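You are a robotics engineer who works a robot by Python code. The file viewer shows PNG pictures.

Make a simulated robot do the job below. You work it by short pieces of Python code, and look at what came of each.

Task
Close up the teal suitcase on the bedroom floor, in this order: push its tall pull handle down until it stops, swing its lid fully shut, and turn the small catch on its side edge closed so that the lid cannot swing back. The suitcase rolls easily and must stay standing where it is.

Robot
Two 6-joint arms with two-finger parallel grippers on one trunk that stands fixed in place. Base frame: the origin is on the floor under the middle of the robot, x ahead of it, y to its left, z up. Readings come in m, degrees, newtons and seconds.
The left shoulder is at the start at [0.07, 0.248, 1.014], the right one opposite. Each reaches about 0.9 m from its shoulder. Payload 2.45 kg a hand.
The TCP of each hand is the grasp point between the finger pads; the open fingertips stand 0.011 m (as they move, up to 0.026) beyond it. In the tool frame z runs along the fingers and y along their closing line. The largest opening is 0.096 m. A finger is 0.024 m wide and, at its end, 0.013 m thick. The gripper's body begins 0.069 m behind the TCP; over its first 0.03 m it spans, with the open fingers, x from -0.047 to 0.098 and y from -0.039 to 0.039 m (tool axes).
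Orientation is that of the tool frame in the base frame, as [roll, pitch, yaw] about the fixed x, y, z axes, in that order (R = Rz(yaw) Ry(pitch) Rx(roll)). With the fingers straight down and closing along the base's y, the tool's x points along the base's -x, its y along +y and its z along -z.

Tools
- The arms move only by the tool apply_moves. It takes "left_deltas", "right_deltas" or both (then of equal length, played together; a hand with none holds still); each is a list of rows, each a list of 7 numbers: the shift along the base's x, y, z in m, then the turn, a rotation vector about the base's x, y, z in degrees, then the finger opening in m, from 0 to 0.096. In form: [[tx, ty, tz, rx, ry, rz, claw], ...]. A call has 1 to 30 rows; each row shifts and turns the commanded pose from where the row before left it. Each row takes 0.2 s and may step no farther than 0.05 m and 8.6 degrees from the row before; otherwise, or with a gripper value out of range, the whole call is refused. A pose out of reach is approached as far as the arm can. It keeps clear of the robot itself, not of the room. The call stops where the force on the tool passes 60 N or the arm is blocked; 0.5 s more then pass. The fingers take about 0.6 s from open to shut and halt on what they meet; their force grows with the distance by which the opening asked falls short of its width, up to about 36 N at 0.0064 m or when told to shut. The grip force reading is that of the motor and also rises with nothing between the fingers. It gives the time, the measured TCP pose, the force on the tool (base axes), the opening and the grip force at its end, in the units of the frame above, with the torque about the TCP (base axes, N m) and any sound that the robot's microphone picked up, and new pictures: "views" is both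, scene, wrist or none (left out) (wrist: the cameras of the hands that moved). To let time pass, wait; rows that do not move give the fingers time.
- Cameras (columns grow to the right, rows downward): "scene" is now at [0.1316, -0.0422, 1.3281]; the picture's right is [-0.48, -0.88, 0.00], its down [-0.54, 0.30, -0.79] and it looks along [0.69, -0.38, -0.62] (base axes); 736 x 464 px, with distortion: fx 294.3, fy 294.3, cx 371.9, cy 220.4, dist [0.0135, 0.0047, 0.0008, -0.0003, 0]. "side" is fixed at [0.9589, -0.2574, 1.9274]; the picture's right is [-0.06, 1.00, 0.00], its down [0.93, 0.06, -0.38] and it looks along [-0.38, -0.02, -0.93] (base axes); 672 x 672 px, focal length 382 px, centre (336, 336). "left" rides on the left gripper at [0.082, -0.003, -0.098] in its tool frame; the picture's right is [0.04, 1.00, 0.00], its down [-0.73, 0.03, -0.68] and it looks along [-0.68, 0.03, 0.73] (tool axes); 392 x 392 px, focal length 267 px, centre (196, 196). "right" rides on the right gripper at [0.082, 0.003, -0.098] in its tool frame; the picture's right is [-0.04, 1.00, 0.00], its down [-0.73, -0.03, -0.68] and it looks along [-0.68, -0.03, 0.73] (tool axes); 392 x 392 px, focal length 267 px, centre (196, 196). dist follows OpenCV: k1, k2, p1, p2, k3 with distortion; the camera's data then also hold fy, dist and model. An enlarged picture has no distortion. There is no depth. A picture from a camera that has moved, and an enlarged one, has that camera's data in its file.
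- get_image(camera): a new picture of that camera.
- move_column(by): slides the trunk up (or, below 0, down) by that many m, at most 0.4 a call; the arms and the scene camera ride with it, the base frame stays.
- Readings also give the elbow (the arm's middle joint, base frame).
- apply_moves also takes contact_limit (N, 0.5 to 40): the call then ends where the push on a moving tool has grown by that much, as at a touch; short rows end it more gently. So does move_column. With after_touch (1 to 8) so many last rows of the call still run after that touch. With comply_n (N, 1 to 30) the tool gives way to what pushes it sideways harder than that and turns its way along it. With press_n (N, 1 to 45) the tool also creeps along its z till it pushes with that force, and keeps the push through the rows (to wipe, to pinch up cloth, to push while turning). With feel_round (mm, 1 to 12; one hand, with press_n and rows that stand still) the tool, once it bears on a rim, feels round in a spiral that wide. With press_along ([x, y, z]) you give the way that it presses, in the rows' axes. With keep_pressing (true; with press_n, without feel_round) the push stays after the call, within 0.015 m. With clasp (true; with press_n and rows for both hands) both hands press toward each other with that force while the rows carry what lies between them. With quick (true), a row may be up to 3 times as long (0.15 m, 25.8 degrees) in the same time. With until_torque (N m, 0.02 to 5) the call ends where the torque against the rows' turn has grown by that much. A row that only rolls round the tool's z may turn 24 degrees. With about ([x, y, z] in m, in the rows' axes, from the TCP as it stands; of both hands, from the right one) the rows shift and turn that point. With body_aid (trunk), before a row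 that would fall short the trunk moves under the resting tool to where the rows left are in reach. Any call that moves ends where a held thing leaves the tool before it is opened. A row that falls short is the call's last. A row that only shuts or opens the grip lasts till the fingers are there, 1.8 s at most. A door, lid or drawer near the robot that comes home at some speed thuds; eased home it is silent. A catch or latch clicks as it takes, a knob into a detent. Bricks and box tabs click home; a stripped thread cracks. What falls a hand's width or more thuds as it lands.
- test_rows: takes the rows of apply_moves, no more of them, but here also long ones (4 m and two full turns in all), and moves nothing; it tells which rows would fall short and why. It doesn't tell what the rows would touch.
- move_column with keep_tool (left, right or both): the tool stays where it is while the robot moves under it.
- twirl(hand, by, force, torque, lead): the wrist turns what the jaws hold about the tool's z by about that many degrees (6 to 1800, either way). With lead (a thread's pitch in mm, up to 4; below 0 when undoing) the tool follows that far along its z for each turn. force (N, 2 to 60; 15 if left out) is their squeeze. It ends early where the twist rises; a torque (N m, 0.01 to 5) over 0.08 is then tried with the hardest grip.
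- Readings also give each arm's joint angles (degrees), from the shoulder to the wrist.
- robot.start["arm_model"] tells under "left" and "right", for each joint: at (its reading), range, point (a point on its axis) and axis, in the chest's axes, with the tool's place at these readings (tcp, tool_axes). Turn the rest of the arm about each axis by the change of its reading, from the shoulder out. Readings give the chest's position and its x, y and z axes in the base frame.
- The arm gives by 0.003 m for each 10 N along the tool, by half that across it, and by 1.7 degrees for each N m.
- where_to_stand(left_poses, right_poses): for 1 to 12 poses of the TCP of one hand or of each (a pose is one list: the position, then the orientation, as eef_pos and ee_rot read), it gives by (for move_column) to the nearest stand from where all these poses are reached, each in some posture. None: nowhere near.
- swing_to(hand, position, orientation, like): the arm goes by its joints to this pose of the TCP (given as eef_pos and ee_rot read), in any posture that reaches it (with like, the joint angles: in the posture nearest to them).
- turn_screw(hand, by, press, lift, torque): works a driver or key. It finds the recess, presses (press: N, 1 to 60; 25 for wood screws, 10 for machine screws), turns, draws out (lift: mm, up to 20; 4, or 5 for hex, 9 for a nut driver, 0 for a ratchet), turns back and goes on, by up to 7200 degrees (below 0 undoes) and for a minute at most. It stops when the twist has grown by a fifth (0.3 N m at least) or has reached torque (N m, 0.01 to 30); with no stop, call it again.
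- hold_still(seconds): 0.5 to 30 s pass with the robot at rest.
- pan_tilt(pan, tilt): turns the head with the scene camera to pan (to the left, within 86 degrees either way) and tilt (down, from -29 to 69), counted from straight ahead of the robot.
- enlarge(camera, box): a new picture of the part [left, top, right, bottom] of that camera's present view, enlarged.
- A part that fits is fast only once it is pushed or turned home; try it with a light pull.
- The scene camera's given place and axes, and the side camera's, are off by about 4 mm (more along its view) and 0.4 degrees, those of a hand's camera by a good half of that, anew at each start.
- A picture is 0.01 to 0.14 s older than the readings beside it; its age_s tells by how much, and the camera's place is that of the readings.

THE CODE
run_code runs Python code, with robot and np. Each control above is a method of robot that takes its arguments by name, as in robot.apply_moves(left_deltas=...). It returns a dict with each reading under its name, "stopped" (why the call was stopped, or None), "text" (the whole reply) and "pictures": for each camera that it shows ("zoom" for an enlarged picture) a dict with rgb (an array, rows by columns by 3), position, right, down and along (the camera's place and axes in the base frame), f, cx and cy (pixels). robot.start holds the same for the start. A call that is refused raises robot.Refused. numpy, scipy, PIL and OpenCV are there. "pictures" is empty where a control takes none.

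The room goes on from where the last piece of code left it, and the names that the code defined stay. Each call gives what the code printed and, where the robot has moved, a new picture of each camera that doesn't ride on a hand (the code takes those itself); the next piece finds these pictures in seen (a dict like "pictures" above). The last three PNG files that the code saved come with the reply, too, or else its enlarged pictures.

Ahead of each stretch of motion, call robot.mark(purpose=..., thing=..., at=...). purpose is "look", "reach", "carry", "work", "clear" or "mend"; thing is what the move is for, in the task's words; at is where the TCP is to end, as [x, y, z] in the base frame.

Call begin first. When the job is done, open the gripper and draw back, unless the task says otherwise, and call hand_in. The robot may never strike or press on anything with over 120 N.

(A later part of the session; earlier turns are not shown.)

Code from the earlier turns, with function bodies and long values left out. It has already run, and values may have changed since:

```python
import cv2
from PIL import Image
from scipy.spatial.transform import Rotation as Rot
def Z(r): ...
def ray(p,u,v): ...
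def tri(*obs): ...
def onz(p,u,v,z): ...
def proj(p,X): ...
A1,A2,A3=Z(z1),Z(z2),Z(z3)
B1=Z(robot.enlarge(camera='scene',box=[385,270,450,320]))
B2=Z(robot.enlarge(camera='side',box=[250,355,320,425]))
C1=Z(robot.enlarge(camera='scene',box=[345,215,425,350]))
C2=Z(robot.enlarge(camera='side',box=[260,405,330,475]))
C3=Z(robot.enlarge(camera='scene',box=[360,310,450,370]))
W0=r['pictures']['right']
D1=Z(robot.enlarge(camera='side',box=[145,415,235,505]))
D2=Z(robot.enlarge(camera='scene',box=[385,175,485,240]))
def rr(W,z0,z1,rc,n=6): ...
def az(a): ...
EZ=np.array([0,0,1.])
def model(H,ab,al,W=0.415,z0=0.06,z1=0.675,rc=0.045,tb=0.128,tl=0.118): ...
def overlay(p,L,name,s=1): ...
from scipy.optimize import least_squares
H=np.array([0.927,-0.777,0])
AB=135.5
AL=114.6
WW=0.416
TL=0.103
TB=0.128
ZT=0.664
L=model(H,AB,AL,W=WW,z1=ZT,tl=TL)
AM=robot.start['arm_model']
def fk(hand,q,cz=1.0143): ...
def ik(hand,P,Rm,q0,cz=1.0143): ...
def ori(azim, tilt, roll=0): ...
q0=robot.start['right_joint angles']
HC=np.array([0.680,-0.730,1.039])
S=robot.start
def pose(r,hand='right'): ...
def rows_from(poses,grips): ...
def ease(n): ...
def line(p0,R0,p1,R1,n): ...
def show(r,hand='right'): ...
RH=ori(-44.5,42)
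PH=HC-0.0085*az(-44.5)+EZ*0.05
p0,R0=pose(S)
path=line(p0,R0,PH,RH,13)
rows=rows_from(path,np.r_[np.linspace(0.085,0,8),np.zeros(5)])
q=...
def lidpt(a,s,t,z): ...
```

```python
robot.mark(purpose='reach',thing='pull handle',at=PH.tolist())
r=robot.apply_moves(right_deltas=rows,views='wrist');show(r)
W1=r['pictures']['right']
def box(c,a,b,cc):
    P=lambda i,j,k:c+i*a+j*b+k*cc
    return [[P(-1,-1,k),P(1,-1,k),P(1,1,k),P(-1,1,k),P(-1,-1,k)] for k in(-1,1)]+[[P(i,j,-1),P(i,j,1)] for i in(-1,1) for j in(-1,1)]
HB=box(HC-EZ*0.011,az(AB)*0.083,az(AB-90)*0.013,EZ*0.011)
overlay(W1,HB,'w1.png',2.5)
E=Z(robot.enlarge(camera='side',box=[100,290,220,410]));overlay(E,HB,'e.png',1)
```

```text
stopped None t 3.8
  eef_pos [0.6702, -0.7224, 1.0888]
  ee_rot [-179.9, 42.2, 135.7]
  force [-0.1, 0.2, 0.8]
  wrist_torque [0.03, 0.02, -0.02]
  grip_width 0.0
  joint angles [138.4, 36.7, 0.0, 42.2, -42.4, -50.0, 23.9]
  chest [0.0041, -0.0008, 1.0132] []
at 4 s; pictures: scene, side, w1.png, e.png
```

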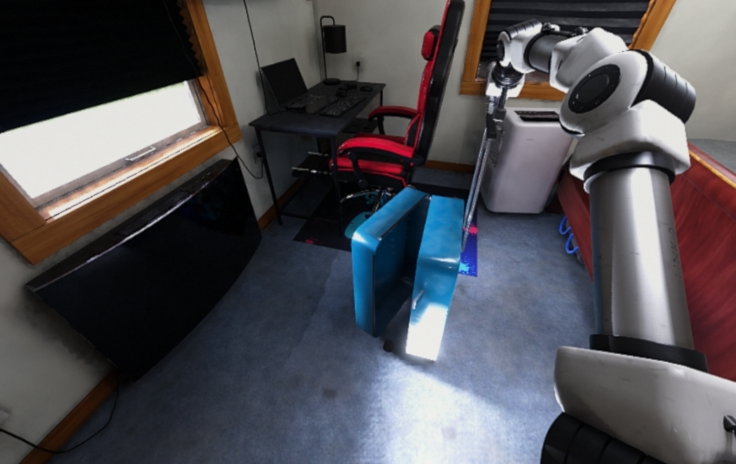

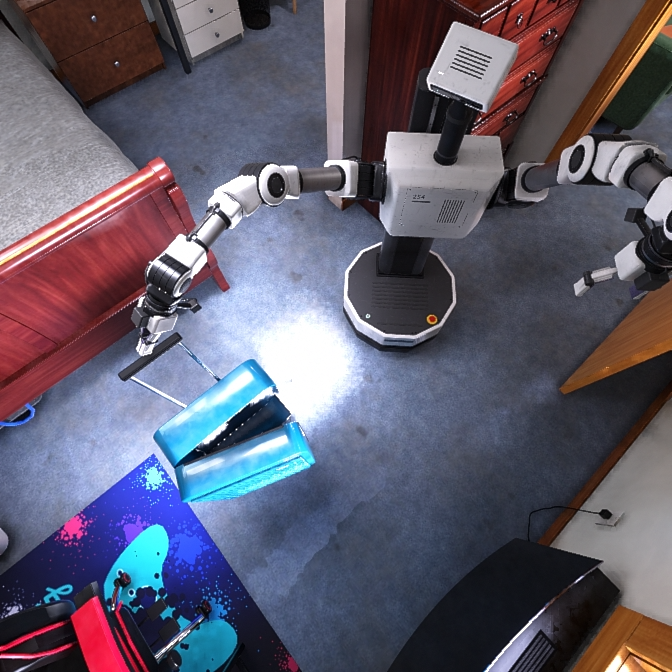

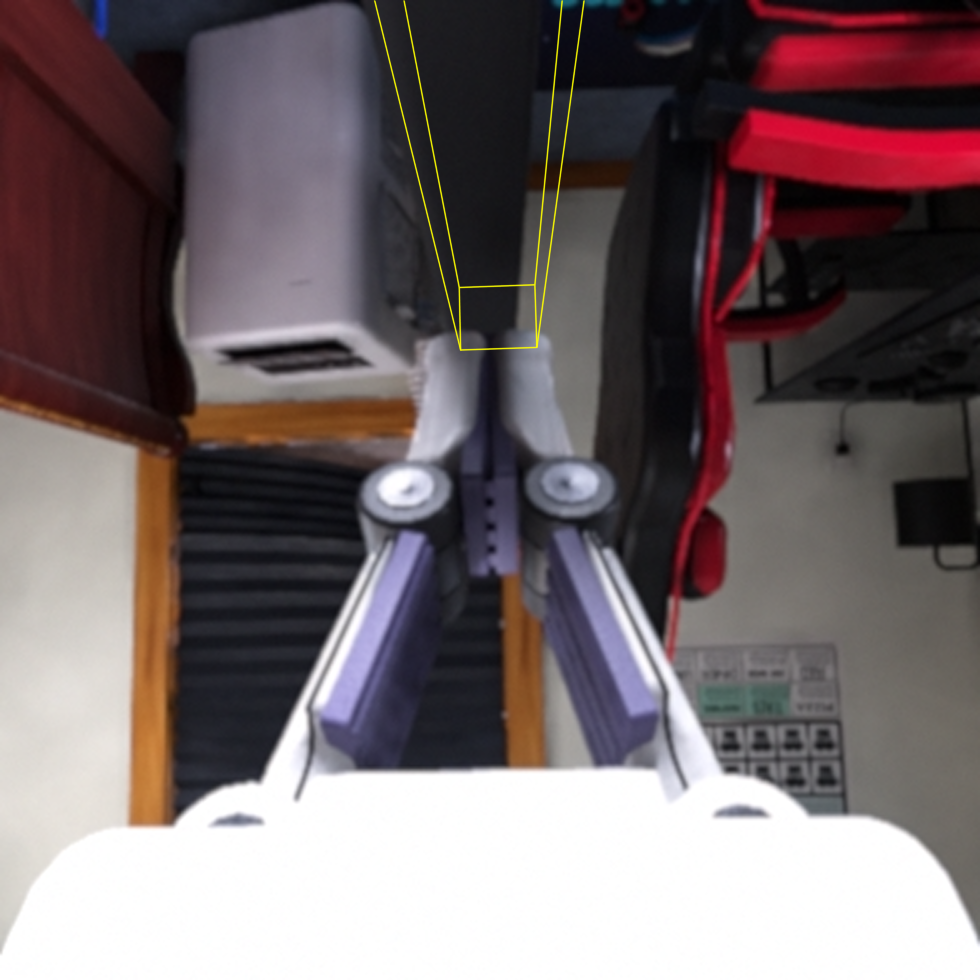

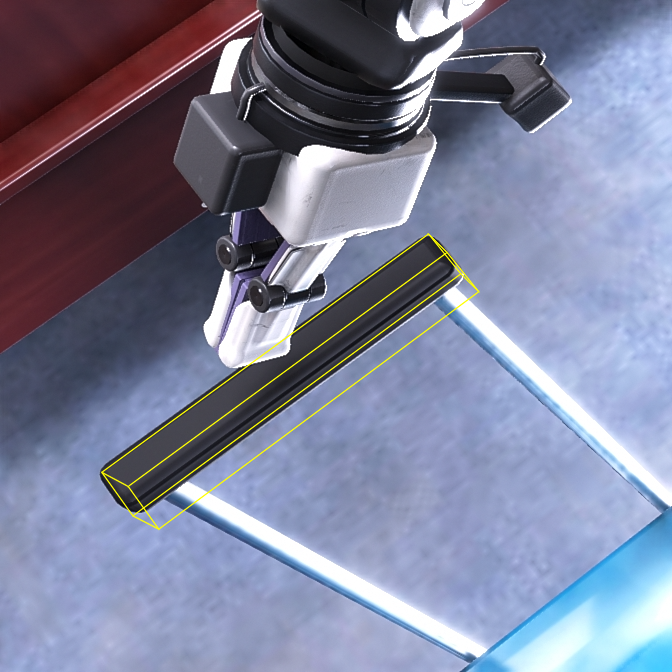

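```python
N=az(AB-90);U=az(AB)
d=-0.0035*N
robot.mark(purpose='reach',thing='pull handle',at=(np.array(r['right_eef_pos'])+d-EZ*0.025).tolist())
rows=[[d[0]/3,d[1]/3,-0.005,0,0,0,0]]*3+[[0,0,-0.005,0,0,0,0]]*4
r=robot.apply_moves(right_deltas=rows,contact_limit=4);show(r)
robot.mark(purpose='work',thing='pull handle',at=[r['right_eef_pos'][0],r['right_eef_pos'][1],0.72])
r=robot.move_column(by=-0.12,contact_limit=15);show(r);print(r['text'])
W2=robot.get_image(camera='right')['pictures']['right'];overlay(W2,[],'w2.png',2)
```

```text
stopped stopped in row 7 (right hand): the force on the tool changed by as much as was asked; the commanded pose now lies on the row's line, as far along as the tool got t 5.8
  eef_pos [0.668, -0.7264, 1.0648]
  ee_rot [-179.9, 42.2, 135.7]
  force [-0.6, -0.5, 0.3]
  wrist_torque [0.01, -0.03, -0.04]
  grip_width 0.0
  joint angles [138.6, 38.1, 0.0, 46.3, -45.3, -46.6, 26.6]
  chest [0.0042, -0.0009, 1.0132] []
stopped None t 14.0
  eef_pos [0.6689, -0.7265, 0.9469]
  ee_rot [-179.9, 42.3, 135.6]
  force [1.9, 0.1, 4.4]
  wrist_torque [-0.04, -0.08, -0.02]
  grip_width 0.0
  joint angles [138.6, 38.0, 0.0, 45.9, -45.1, -46.7, 26.4]
  chest [0.003, -0.0007, 0.8944] []
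time: 14.0
left_eef_pos: [0.5626, 0.248, 1.1458]
left_ee_rot: [179.9, -0.2, 180.0]
left_force: [0.2, -0.3, 0.2]
left_wrist_torque: [0.0, -0.01, -0.02]
left_grip_width: 0.0959
left_grip_force: 0.1
left_joint angles: [150.1, 0.0, 0.0, 37.2, 0.0, -112.8, 0.0]
left_elbow: [0.2835, 0.2499, 1.2043]
right_eef_pos: [0.6689, -0.7265, 0.9469]
right_ee_rot: [-179.9, 42.3, 135.6]
right_force: [1.9, 0.1, 4.4]
right_wrist_torque: [-0.04, -0.08, -0.02]
right_grip_width: 0.0
right_grip_force: 30.0
right_joint angles: [138.6, 38.0, 0.0, 45.9, -45.1, -46.7, 26.4]
right_elbow: [0.2894, -0.4798, 1.0976]
trunk travel left (down, up): [-0.379, 0.461]
chest position: [0.003, -0.0007, 0.8944]
chest axes: [[1.0, 0.0001, -0.0037], [-0.0001, 1.0, 0.0011], [0.0037, -0.0011, 1.0]]
head pan, tilt: [-28.9, 37.9]
at 14 s; pictures: scene, side, w2.png
```

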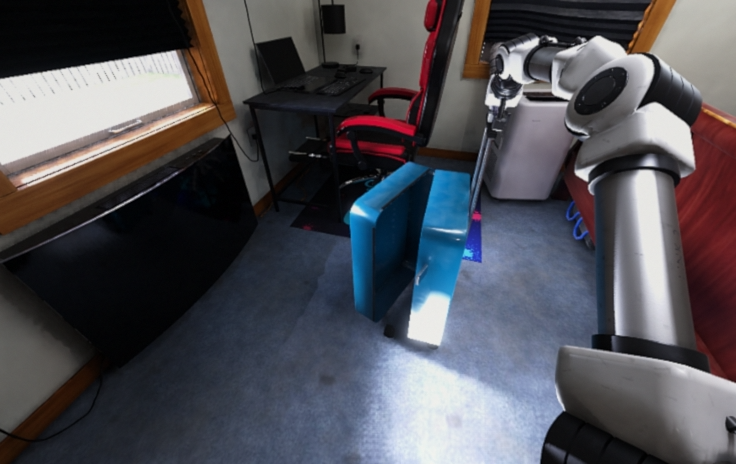

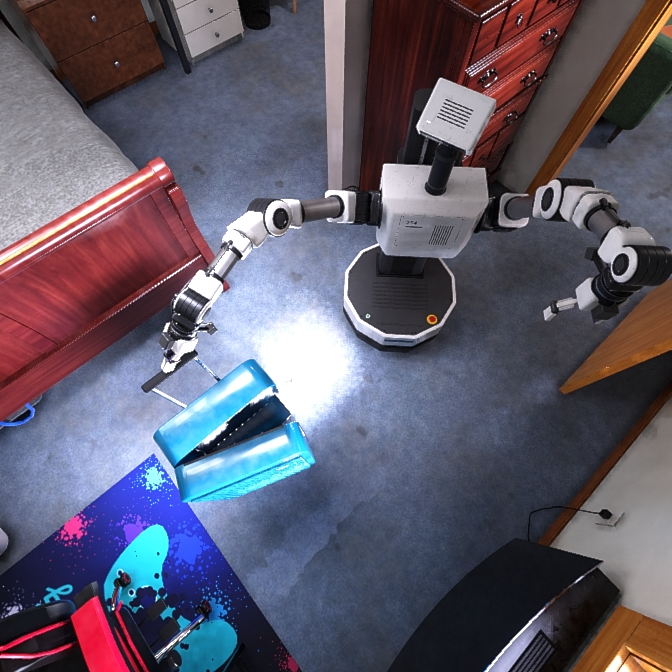

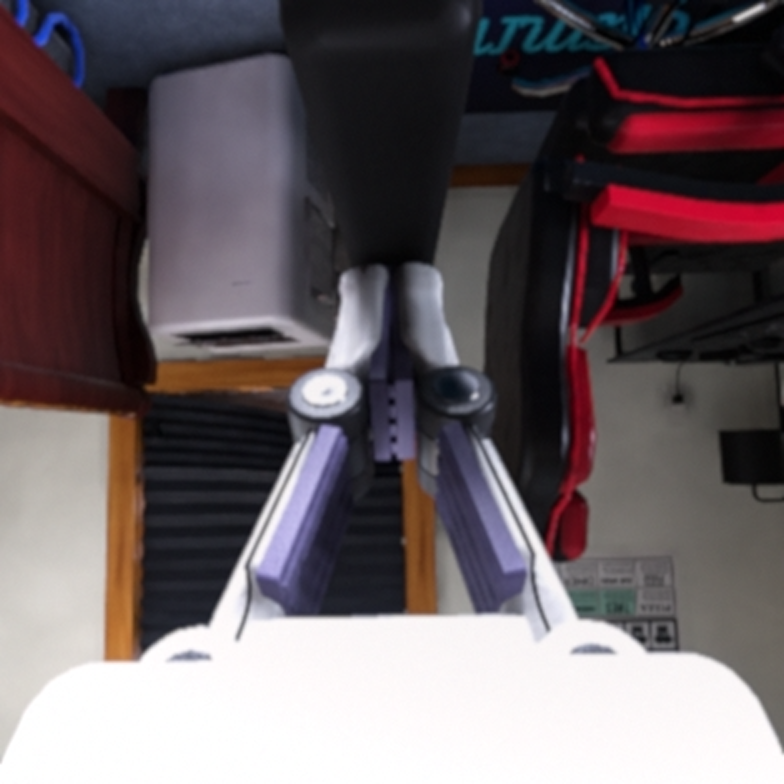

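```python
r=robot.move_column(by=-0.255,contact_limit=10);show(r)
E=Z(robot.enlarge(camera='side',box=[110,310,330,530]));overlay(E,L,'e.png',1.3)
F=Z(robot.enlarge(camera='scene',box=[420,40,560,200]));overlay(F,[],'f.png',1.3)
```

```text
stopped the force on the tool changed by as much as was asked; the commanded pose is now the measured one t 29.2
  eef_pos [0.6681, -0.725, 0.7065]
  ee_rot [180.0, 42.9, 135.5]
  force [-0.7, 1.5, 2.7]
  wrist_torque [0.04, 0.01, 0.0]
  grip_width 0.0
  joint angles [138.8, 37.9, 0.0, 45.8, -45.3, -46.5, 26.6]
  chest [0.001, -0.0007, 0.648] []
at 29 s; pictures: scene, side, e.png, f.png
```

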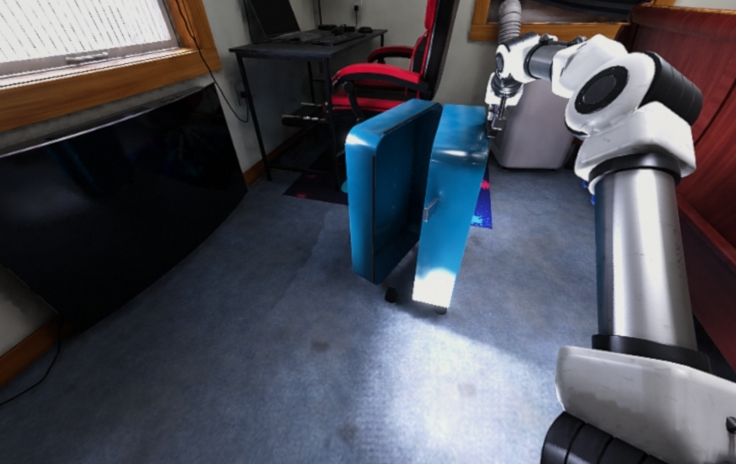

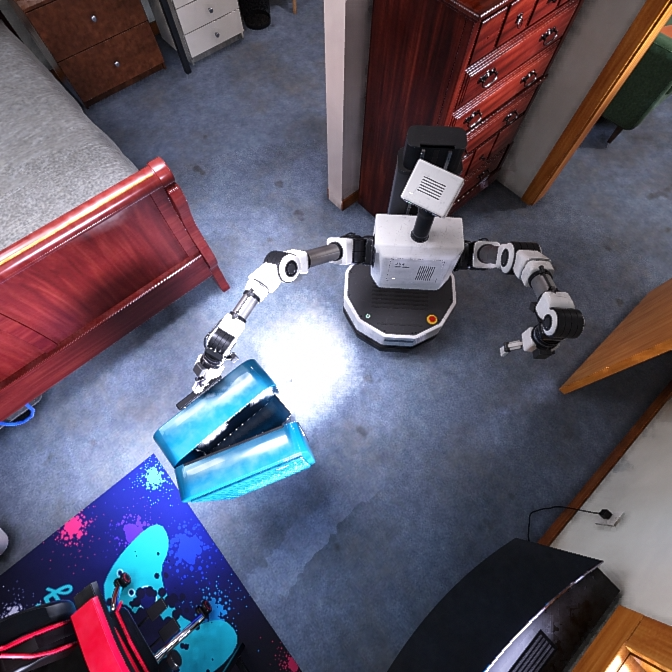

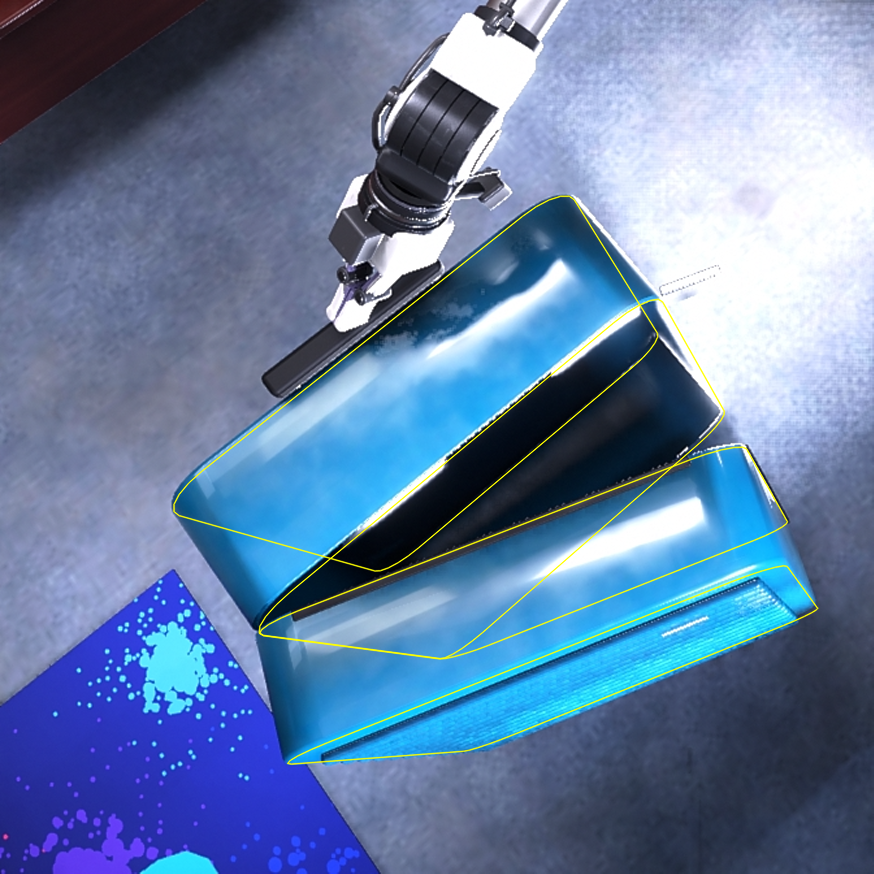

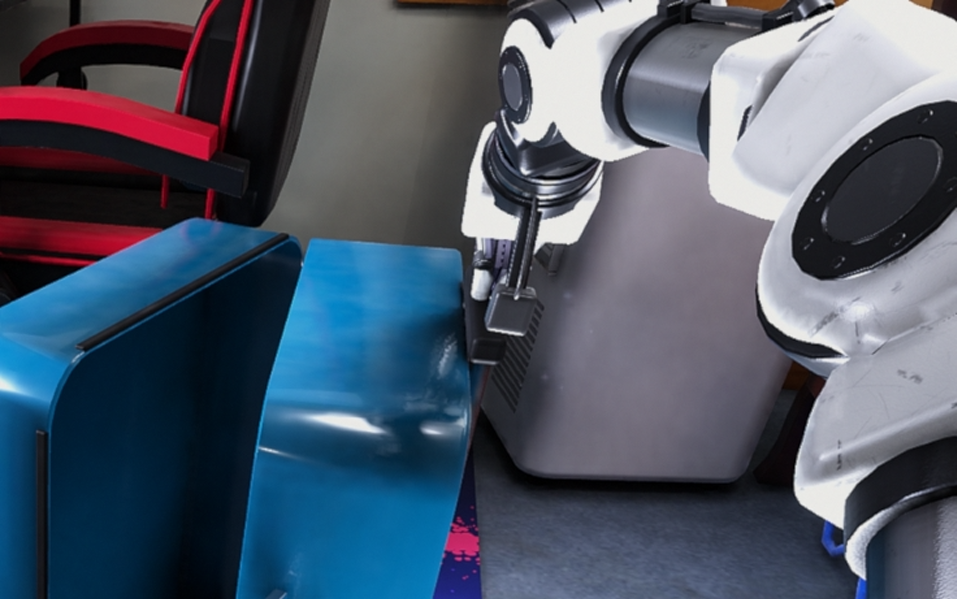

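```python
G1=Z(robot.enlarge(camera='scene',box=[400,185,460,230]))
G2=Z(robot.enlarge(camera='scene',box=[335,120,465,240]));overlay(G2,L,'g2.png',1.3);overlay(G1,[],'g1.png',1)
W3=robot.get_image(camera='right')['pictures']['right'];overlay(W3,L,'w3.png',2)
```

```text
at 29 s; pictures: g2.png, g1.png, w3.png
```

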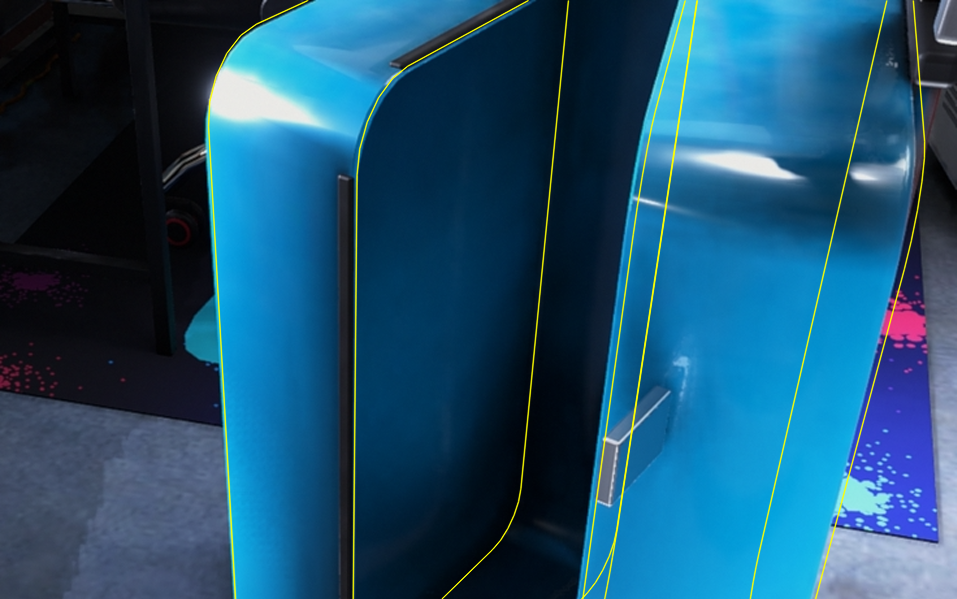

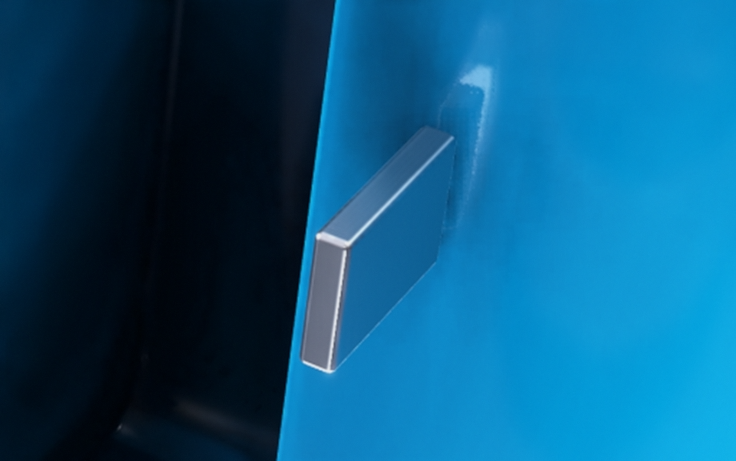

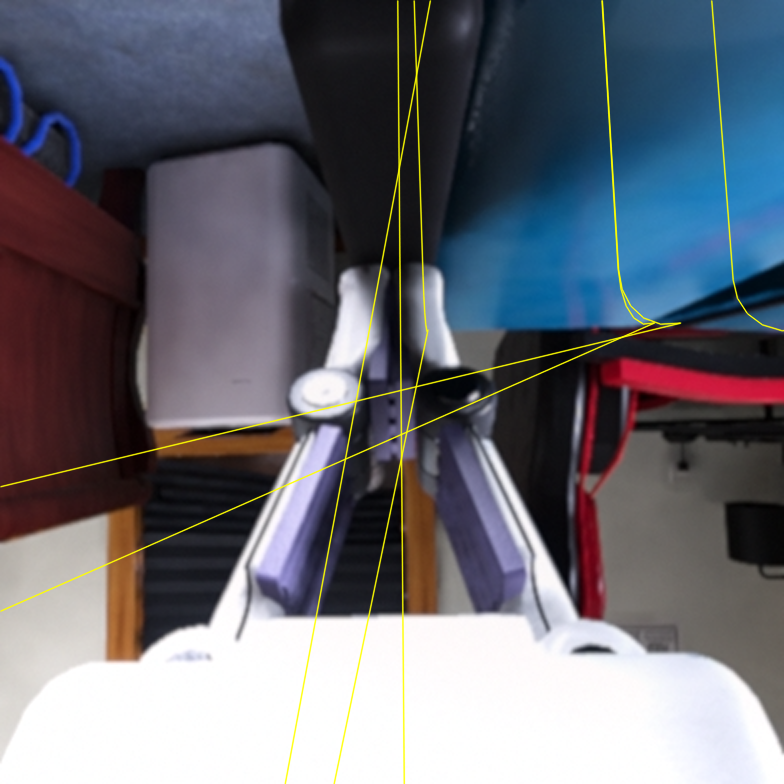

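```python
from scipy.interpolate import CubicSpline
def stz(X,a=None,Hh=None):
    a=AB if a is None else a; X=np.array(X)-(H if Hh is None else Hh)
    return np.array([X@az(a),X@az(a-90),X[2]])
ct,e1=tri((B1,341,287),(B2,397,219),(G1,333,239));cr,e2=tri((B1,419,181),(B2,256,271),(G1,440,131))
cb,e3=tri((B1,332,358),(G1,317,368))
print('tip',stz(ct),e1,'root',stz(cr),e2,'tip bottom',stz(cb),e3)
HP=np.array([[x,y,z] for x in(-0.012,0.012) for y in(-0.013,0.013) for z in(0.026,0.01)]+
 [[x,y,-0.012] for x in(-0.018,0.018) for y in(-0.022,0.022)]+
 [[x,y,z] for x in(-0.05,0,0.05) for y in(-0.045,0.045) for z in(-0.069,-0.13,-0.2)]+
 [[x,y,z] for x in(0.07,0.11) for y in(-0.022,0.022) for z in(-0.075,-0.12)]+[[-0.085,y,z] for y in(-0.022,0.022) for z in(-0.09,-0.14)])
def bd(X,lo,hi):
    d=np.maximum(np.array(lo)-X,X-np.array(hi));return np.linalg.norm(np.maximum(d,0))+min(d.max(),0)
def clear(p,R,al):
    b=l=c=9
    for h in HP:
        X=p+R@h
        b=min(b,bd(stz(X),(0,-TB,0),(WW,0,ZT)),bd(stz(X),(0.12,-0.16,0.6),(0.295,-0.128,0.68)))
        l=min(l,bd(stz(X,al),(0,0,0),(WW,TL,ZT+0.004)))
        c=min(c,bd(stz(X),(WW,-0.036,0.5),(WW+0.067,-0.005,0.542)))
    return np.array([b,l,c])
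def spline(W,n):
    W=np.array(W,float);d=np.r_[0,np.cumsum(np.linalg.norm(np.diff(W[:,:3],axis=0),axis=1))]
    cs=CubicSpline(d/d[-1],W,bc_type='natural')
    return [(w[:3],ori(*w[3:])) for w in cs(ease(n))]
p0,R0=pose(r)
PL=lidpt(AL,WW+0.004,TL+0.028,0.58)
path=spline([[*p0,-44.5,42.9,0],[0.68,-0.69,0.74,-44.5,44,0],[0.79,-0.45,0.755,-45,58,0],[0.858,-0.33,0.69,-46,72,0],[*PL,-48,76,0]],16)
path[0]=(p0,R0)
q=r['right_joint angles']
for p,R in path:
    q,e=ik('right',p,R,q,0.648);print(p,q.round(0),round(e,4),clear(p,R,AL))
rows=rows_from(path,np.zeros(16));print(np.linalg.norm(np.array(rows)[:,:3],axis=1).max())
print(robot.test_rows(right_deltas=rows)['text'])
```

```text
tip [ 0.481  -0.0089  0.5406] [0.0002, 0.0021, 0.0022] root [ 0.4272 -0.029   0.5406] [0.0005, 0.0026, 0.0023] tip bottom [ 0.4833 -0.0085  0.5025] [0.0011, 0.0011]
[ 0.6681 -0.725   0.7065] [138.  38.   0.  44. -44. -47.  26.] 0.0 [-0.0007  0.1941  0.1799]
[ 0.6712 -0.7155  0.7163] [138.  36.   0.  45. -44. -48.  27.] 0.0 [0.0092 0.1891 0.182 ]
[ 0.6778 -0.6962  0.7348] [139.  34.   0.  45. -45. -49.  28.] 0.0 [0.0278 0.1804 0.1876]
[ 0.6894 -0.6652  0.756 ] [140.  31.   0.  46. -45. -50.  32.] 0.0 [0.0566 0.1655 0.1953]
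[ 0.7034 -0.6313  0.7686] [141.  27.   0.  48. -46. -49.  36.] 0.0 [0.077  0.1468 0.2005]
[ 0.7194 -0.5951  0.7741] [141.  24.   0.  50. -48. -48.  42.] 0.0 [0.0786 0.1255 0.2009]
[ 0.7372 -0.5569  0.7737] [140.  20.   0.  53. -50. -47.  48.] 0.0 [0.0735 0.1026 0.1956]
[ 0.7565 -0.5169  0.7688] [139.  15.   0.  54. -53. -45.  55.] 0.0 [0.0784 0.0812 0.1914]
[ 0.777  -0.4757  0.7608] [137.  11.   0.  55. -56. -44.  63.] 0.0 [0.1042 0.0683 0.1941]
[ 0.7984 -0.4336  0.7511] [134.   6.   0.  54. -60. -44.  71.] 0.0 [0.1359 0.0595 0.2062]
[ 0.8197 -0.3928  0.7392] [130.   1.   0.  51. -65. -44.  79.] 0.0 [0.1671 0.0489 0.2258]
[ 0.8391 -0.3581  0.7227] [125.  -2.   0.  48. -69. -46.  85.] 0.0 [0.1988 0.0337 0.2466]
[ 0.8544 -0.3343  0.699 ] [120.  -5.   0.  44. -74. -48.  91.] 0.0 [0.2238 0.0151 0.262 ]
[ 0.8641 -0.3257  0.6659] [115.  -6.   0.  41. -79. -49.  97.] 0.0 [0.2363 0.0202 0.2588]
[ 0.8689 -0.33    0.6249] [111.  -6.   0.  40. -84. -50. 102.] 0.0 [0.2364 0.0161 0.2475]
[ 0.8706 -0.3367  0.5952] [108.  -5.   0.  39. -87. -50. 106.] 0.0 [0.2326 0.0099 0.24  ]
[ 0.8713 -0.3406  0.58  ] [106.  -5.   0.  38. -89. -50. 108.] 0.0 [0.2306 0.0065 0.2372]
0.0482566692398038
every row is in reach
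at 29 s; pictures: scene, side
```

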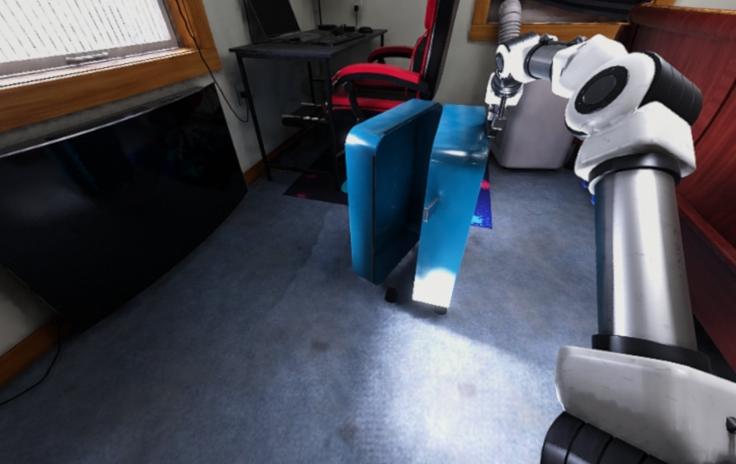

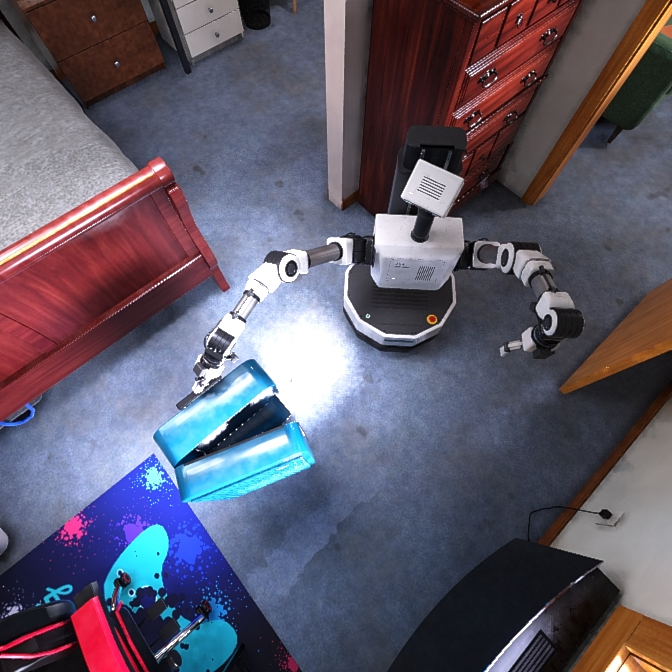

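```python
PL=lidpt(AL,WW+0.004,TL+0.031,0.58)
path=spline([[*p0,-44.5,42.9,0],[0.677,-0.70,0.74,-44.5,44,0],[0.79,-0.45,0.76,-45,58,0],[0.864,-0.325,0.69,-46,72,0],[*PL,-48,76,0]],18)
path[0]=(p0,R0)
rows=rows_from(path,np.zeros(18))
print(np.array([clear(p,R,AL) for p,R in path])[:,1])
robot.mark(purpose='reach',thing='suitcase lid',at=PL.tolist())
r=robot.apply_moves(right_deltas=rows,views='wrist');show(r);print(PL,stz(r['right_eef_pos'],AL))
overlay(r['pictures']['right'],[],'w.png',2)
E=Z(robot.enlarge(camera='side',box=[140,330,360,550]));overlay(E,L,'e.png',1.4);E0=E
```

```text
[0.1941 0.1908 0.1854 0.1755 0.1615 0.1444 0.1246 0.1037 0.0847 0.0732
 0.0647 0.0551 0.0427 0.0263 0.0223 0.0255 0.0182 0.0121 0.009 ]
stopped None t 33.9
  eef_pos [0.8757, -0.3407, 0.5781]
  ee_rot [-179.7, 76.1, 132.5]
  force [0.3, -0.3, -1.0]
  wrist_torque [0.02, 0.02, 0.02]
  grip_width 0.0
  joint angles [105.6, -5.1, 0.0, 37.4, -88.7, -50.3, 107.3]
  chest [0.0034, 0.0001, 0.6476] []
[ 0.874  -0.3393  0.58  ] [0.4181 0.135  0.5781]
at 34 s; pictures: scene, side, w.png, e.png
```

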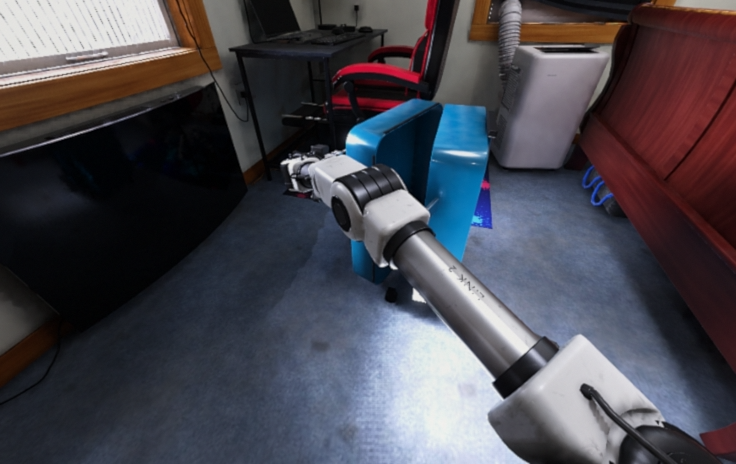

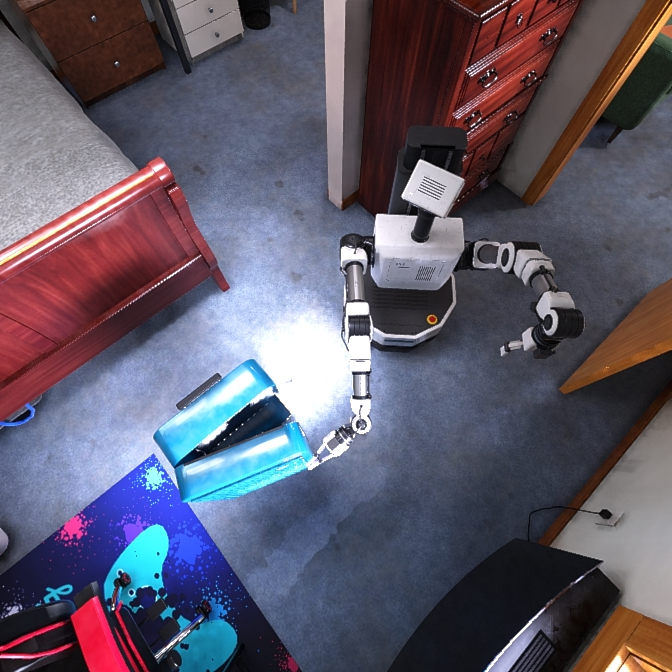

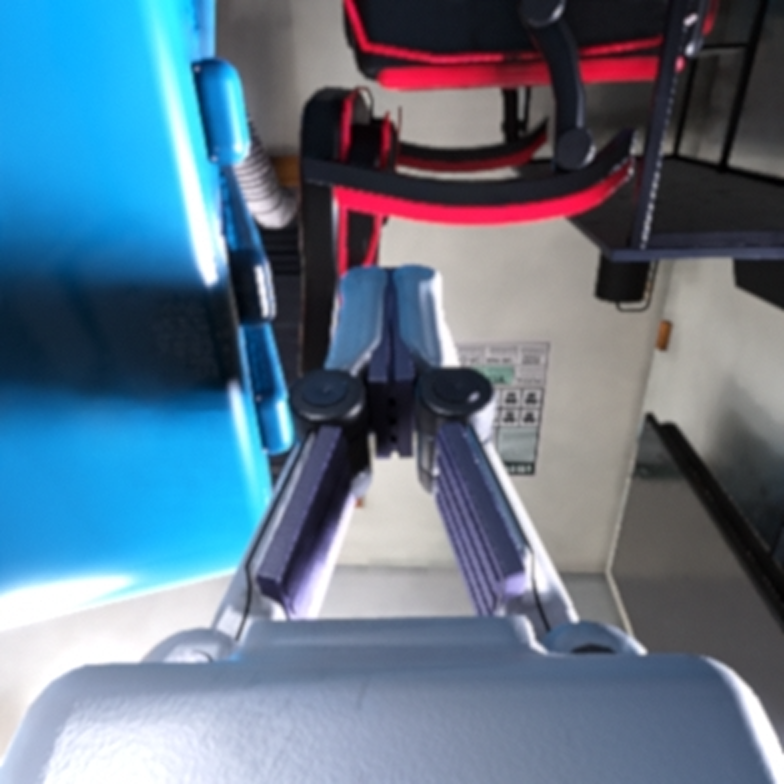

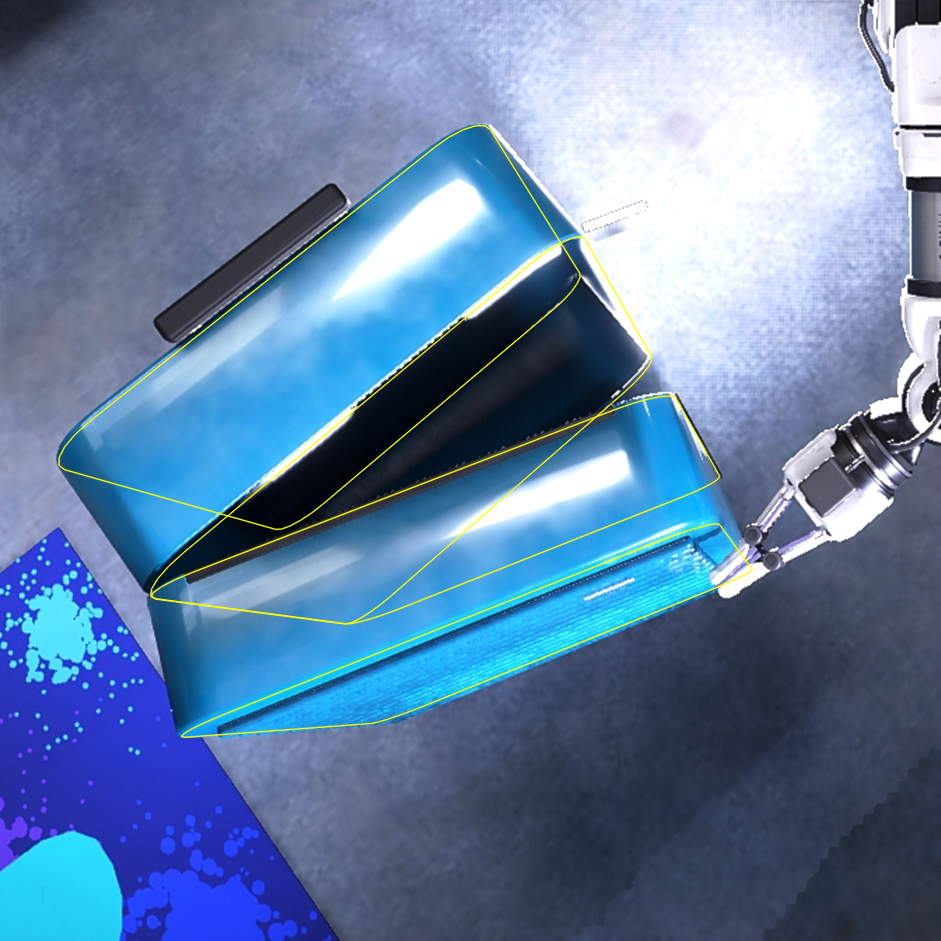

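```python
def lidpose(a,t=TL+0.016):
    f=np.clip((a-AL)/10,0,1)
    return lidpt(a,WW+0.001,t,0.58),ori(-48-6*f,76)
cmd=(PL,ori(-48,76))
path=[cmd]+[(PL+(lidpose(AL)[0]-PL)*s,ori(-48,76)) for s in (1/3,2/3)]+[lidpose(a) for a in np.linspace(AL,AL+5,9)]
rows=rows_from(path,np.zeros(len(path)))
robot.mark(purpose='work',thing='suitcase lid',at=lidpose(AB)[0].tolist())
r=robot.apply_moves(right_deltas=rows,contact_limit=5,views='wrist');show(r)
overlay(r['pictures']['right'],[],'w.png',2)
def M(al,Hh=None,ab=None): return model(H if Hh is None else Hh,AB if ab is None else ab,al,W=WW,z1=ZT,tl=TL)
E=Z(robot.enlarge(camera='side',box=[140,330,360,550]));overlay(E,M(AL+5),'e.png',1.4)
```

```text
stopped None t 36.7
  eef_pos [0.8263, -0.3568, 0.578]
  ee_rot [-178.7, 76.0, 130.4]
  force [0.2, 1.1, 0.5]
  wrist_torque [0.01, 0.02, -0.04]
  grip_width 0.0
  joint angles [115.3, -4.7, 0.0, 59.2, -96.4, -52.4, 122.3]
  chest [0.0033, 0.0002, 0.6476] []
at 37 s; pictures: scene, side, w.png, e.png
```

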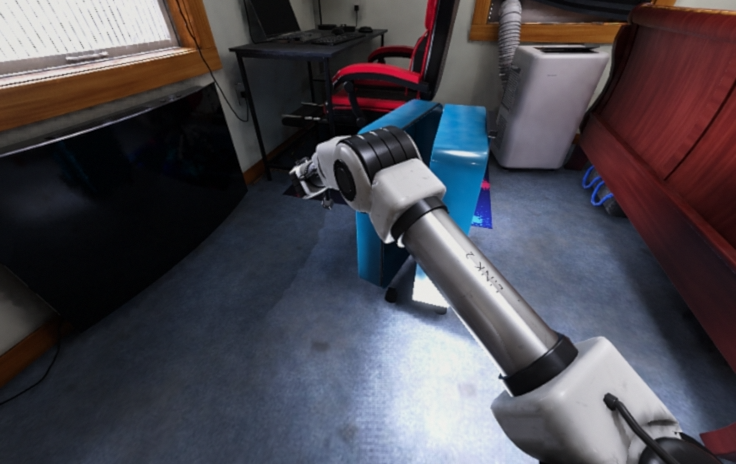

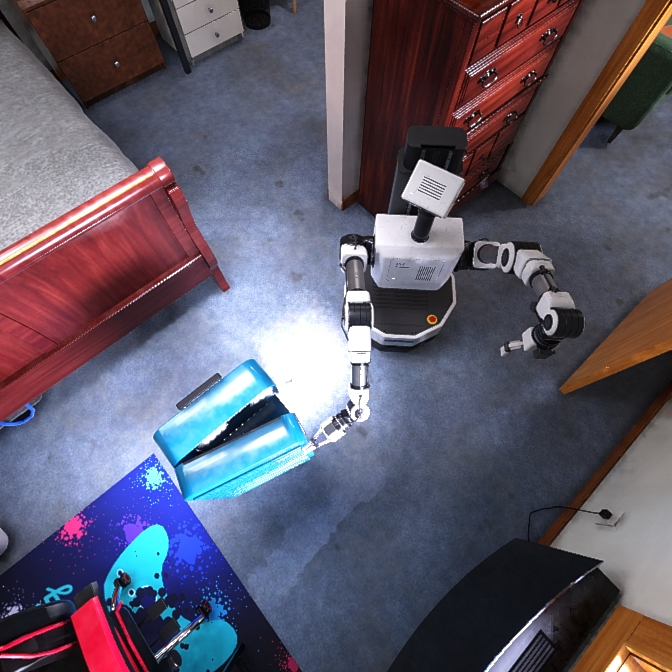

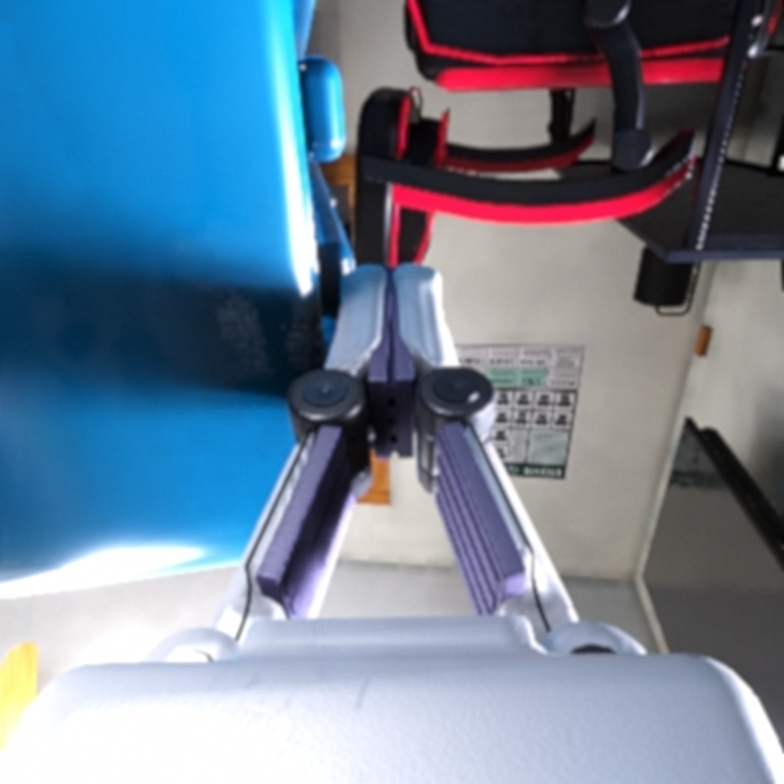

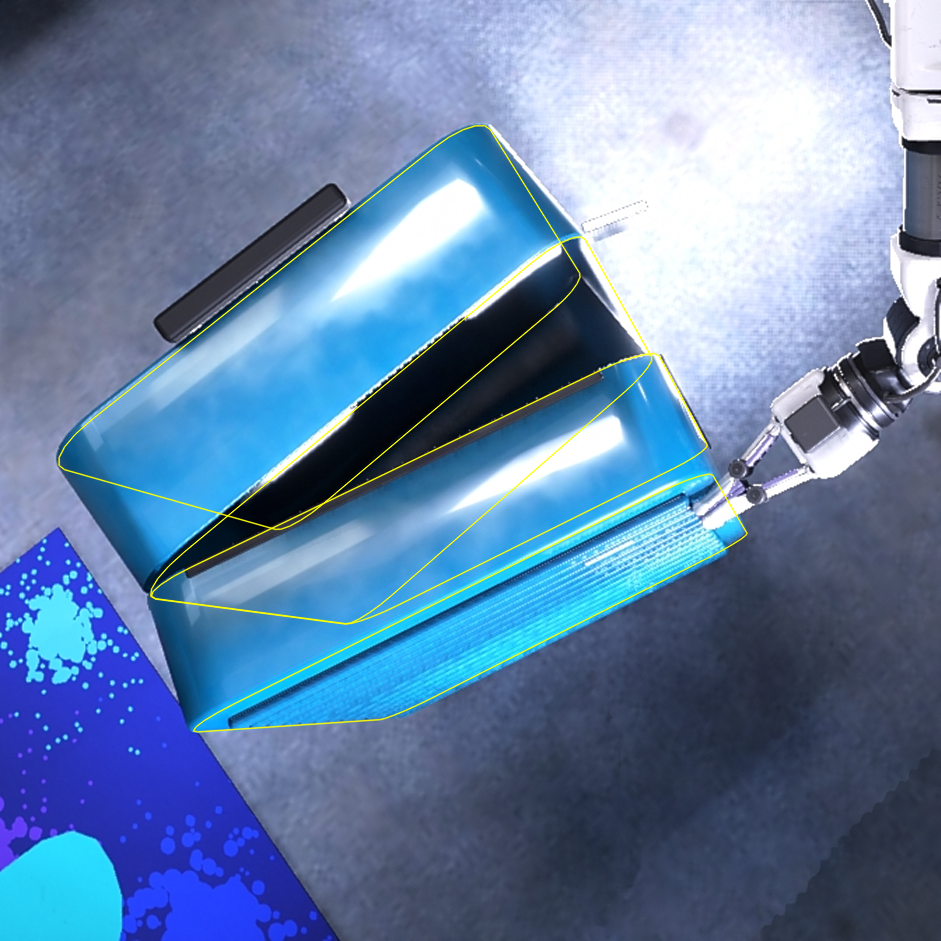

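```python
angs=np.r_[np.linspace(AL+5,AB-1.2,22),np.linspace(AB-0.9,AB+0.9,7)]
path=[lidpose(a) for a in angs]
q=r['right_joint angles'];ok=True
for (p,R),a in list(zip(path,angs))[::4]:
    q,e=ik('right',p,R,q,0.648);print(round(a,1),q.round(0),round(e,4),clear(p,R,a));ok&=e<1e-3
rows=rows_from(path,np.zeros(len(path)))
t=robot.test_rows(right_deltas=rows)['text'];print(t)
if ok and 'every row' in t:
    r=robot.apply_moves(right_deltas=rows,contact_limit=3,views='wrist');show(r);print(stz(r['right_eef_pos']))
    overlay(r['pictures']['right'],[],'w.png',2)
    E=Z(robot.enlarge(camera='side',box=[140,330,360,550]));overlay(E,M(AB),'e.png',1.4)
    E2=Z(robot.enlarge(camera='side',box=[220,350,320,450]));overlay(E2,[],'e2.png',1.4)
```

```text
119.6 [115.  -5.   0.  59. -96. -53. 122.] 0.0 [0.1906 0.0043 0.198 ]
122.4 [118.  -5.   0.  65. -97. -54. 126.] 0.0 [0.1753 0.0036 0.1822]
125.2 [120.  -5.   0.  71. -98. -55. 130.] 0.0 [0.1601 0.0031 0.1654]
128.0 [ 123.   -4.    0.   77. -101.  -56.  134.] 0.0 [0.1438 0.002  0.1462]
130.8 [ 125.   -3.    0.   83. -105.  -56.  138.] 0.0 [0.1282 0.0007 0.1269]
133.6 [ 128.   -2.    0.   88. -108.  -57.  142.] 0.0 [ 0.1125 -0.0006  0.1077]
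135.2 [ 129.   -2.    0.   91. -109.  -57.  144.] 0.0 [ 0.1013 -0.0013  0.0969]
136.4 [ 130.   -1.    0.   93. -111.  -58.  145.] 0.0 [ 0.0929 -0.0019  0.0889]
every row is in reach
stopped stopped in row 28 (right hand): the force on the tool changed by as much as was asked; the commanded pose now lies on the row's line, as far along as the tool got t 43.0
  eef_pos [0.7115, -0.4032, 0.5788]
  ee_rot [179.5, 76.1, 125.7]
  force [-0.8, -0.9, -0.2]
  wrist_torque [0.02, 0.02, 0.0]
  grip_width 0.0
  joint angles [129.4, -1.1, 0.0, 92.7, -111.0, -57.7, 145.6]
  chest [0.003, 0.0, 0.6476] []
[0.4157 0.1156 0.5788]
at 43 s; pictures: scene, side, w.png, e.png, e2.png
```

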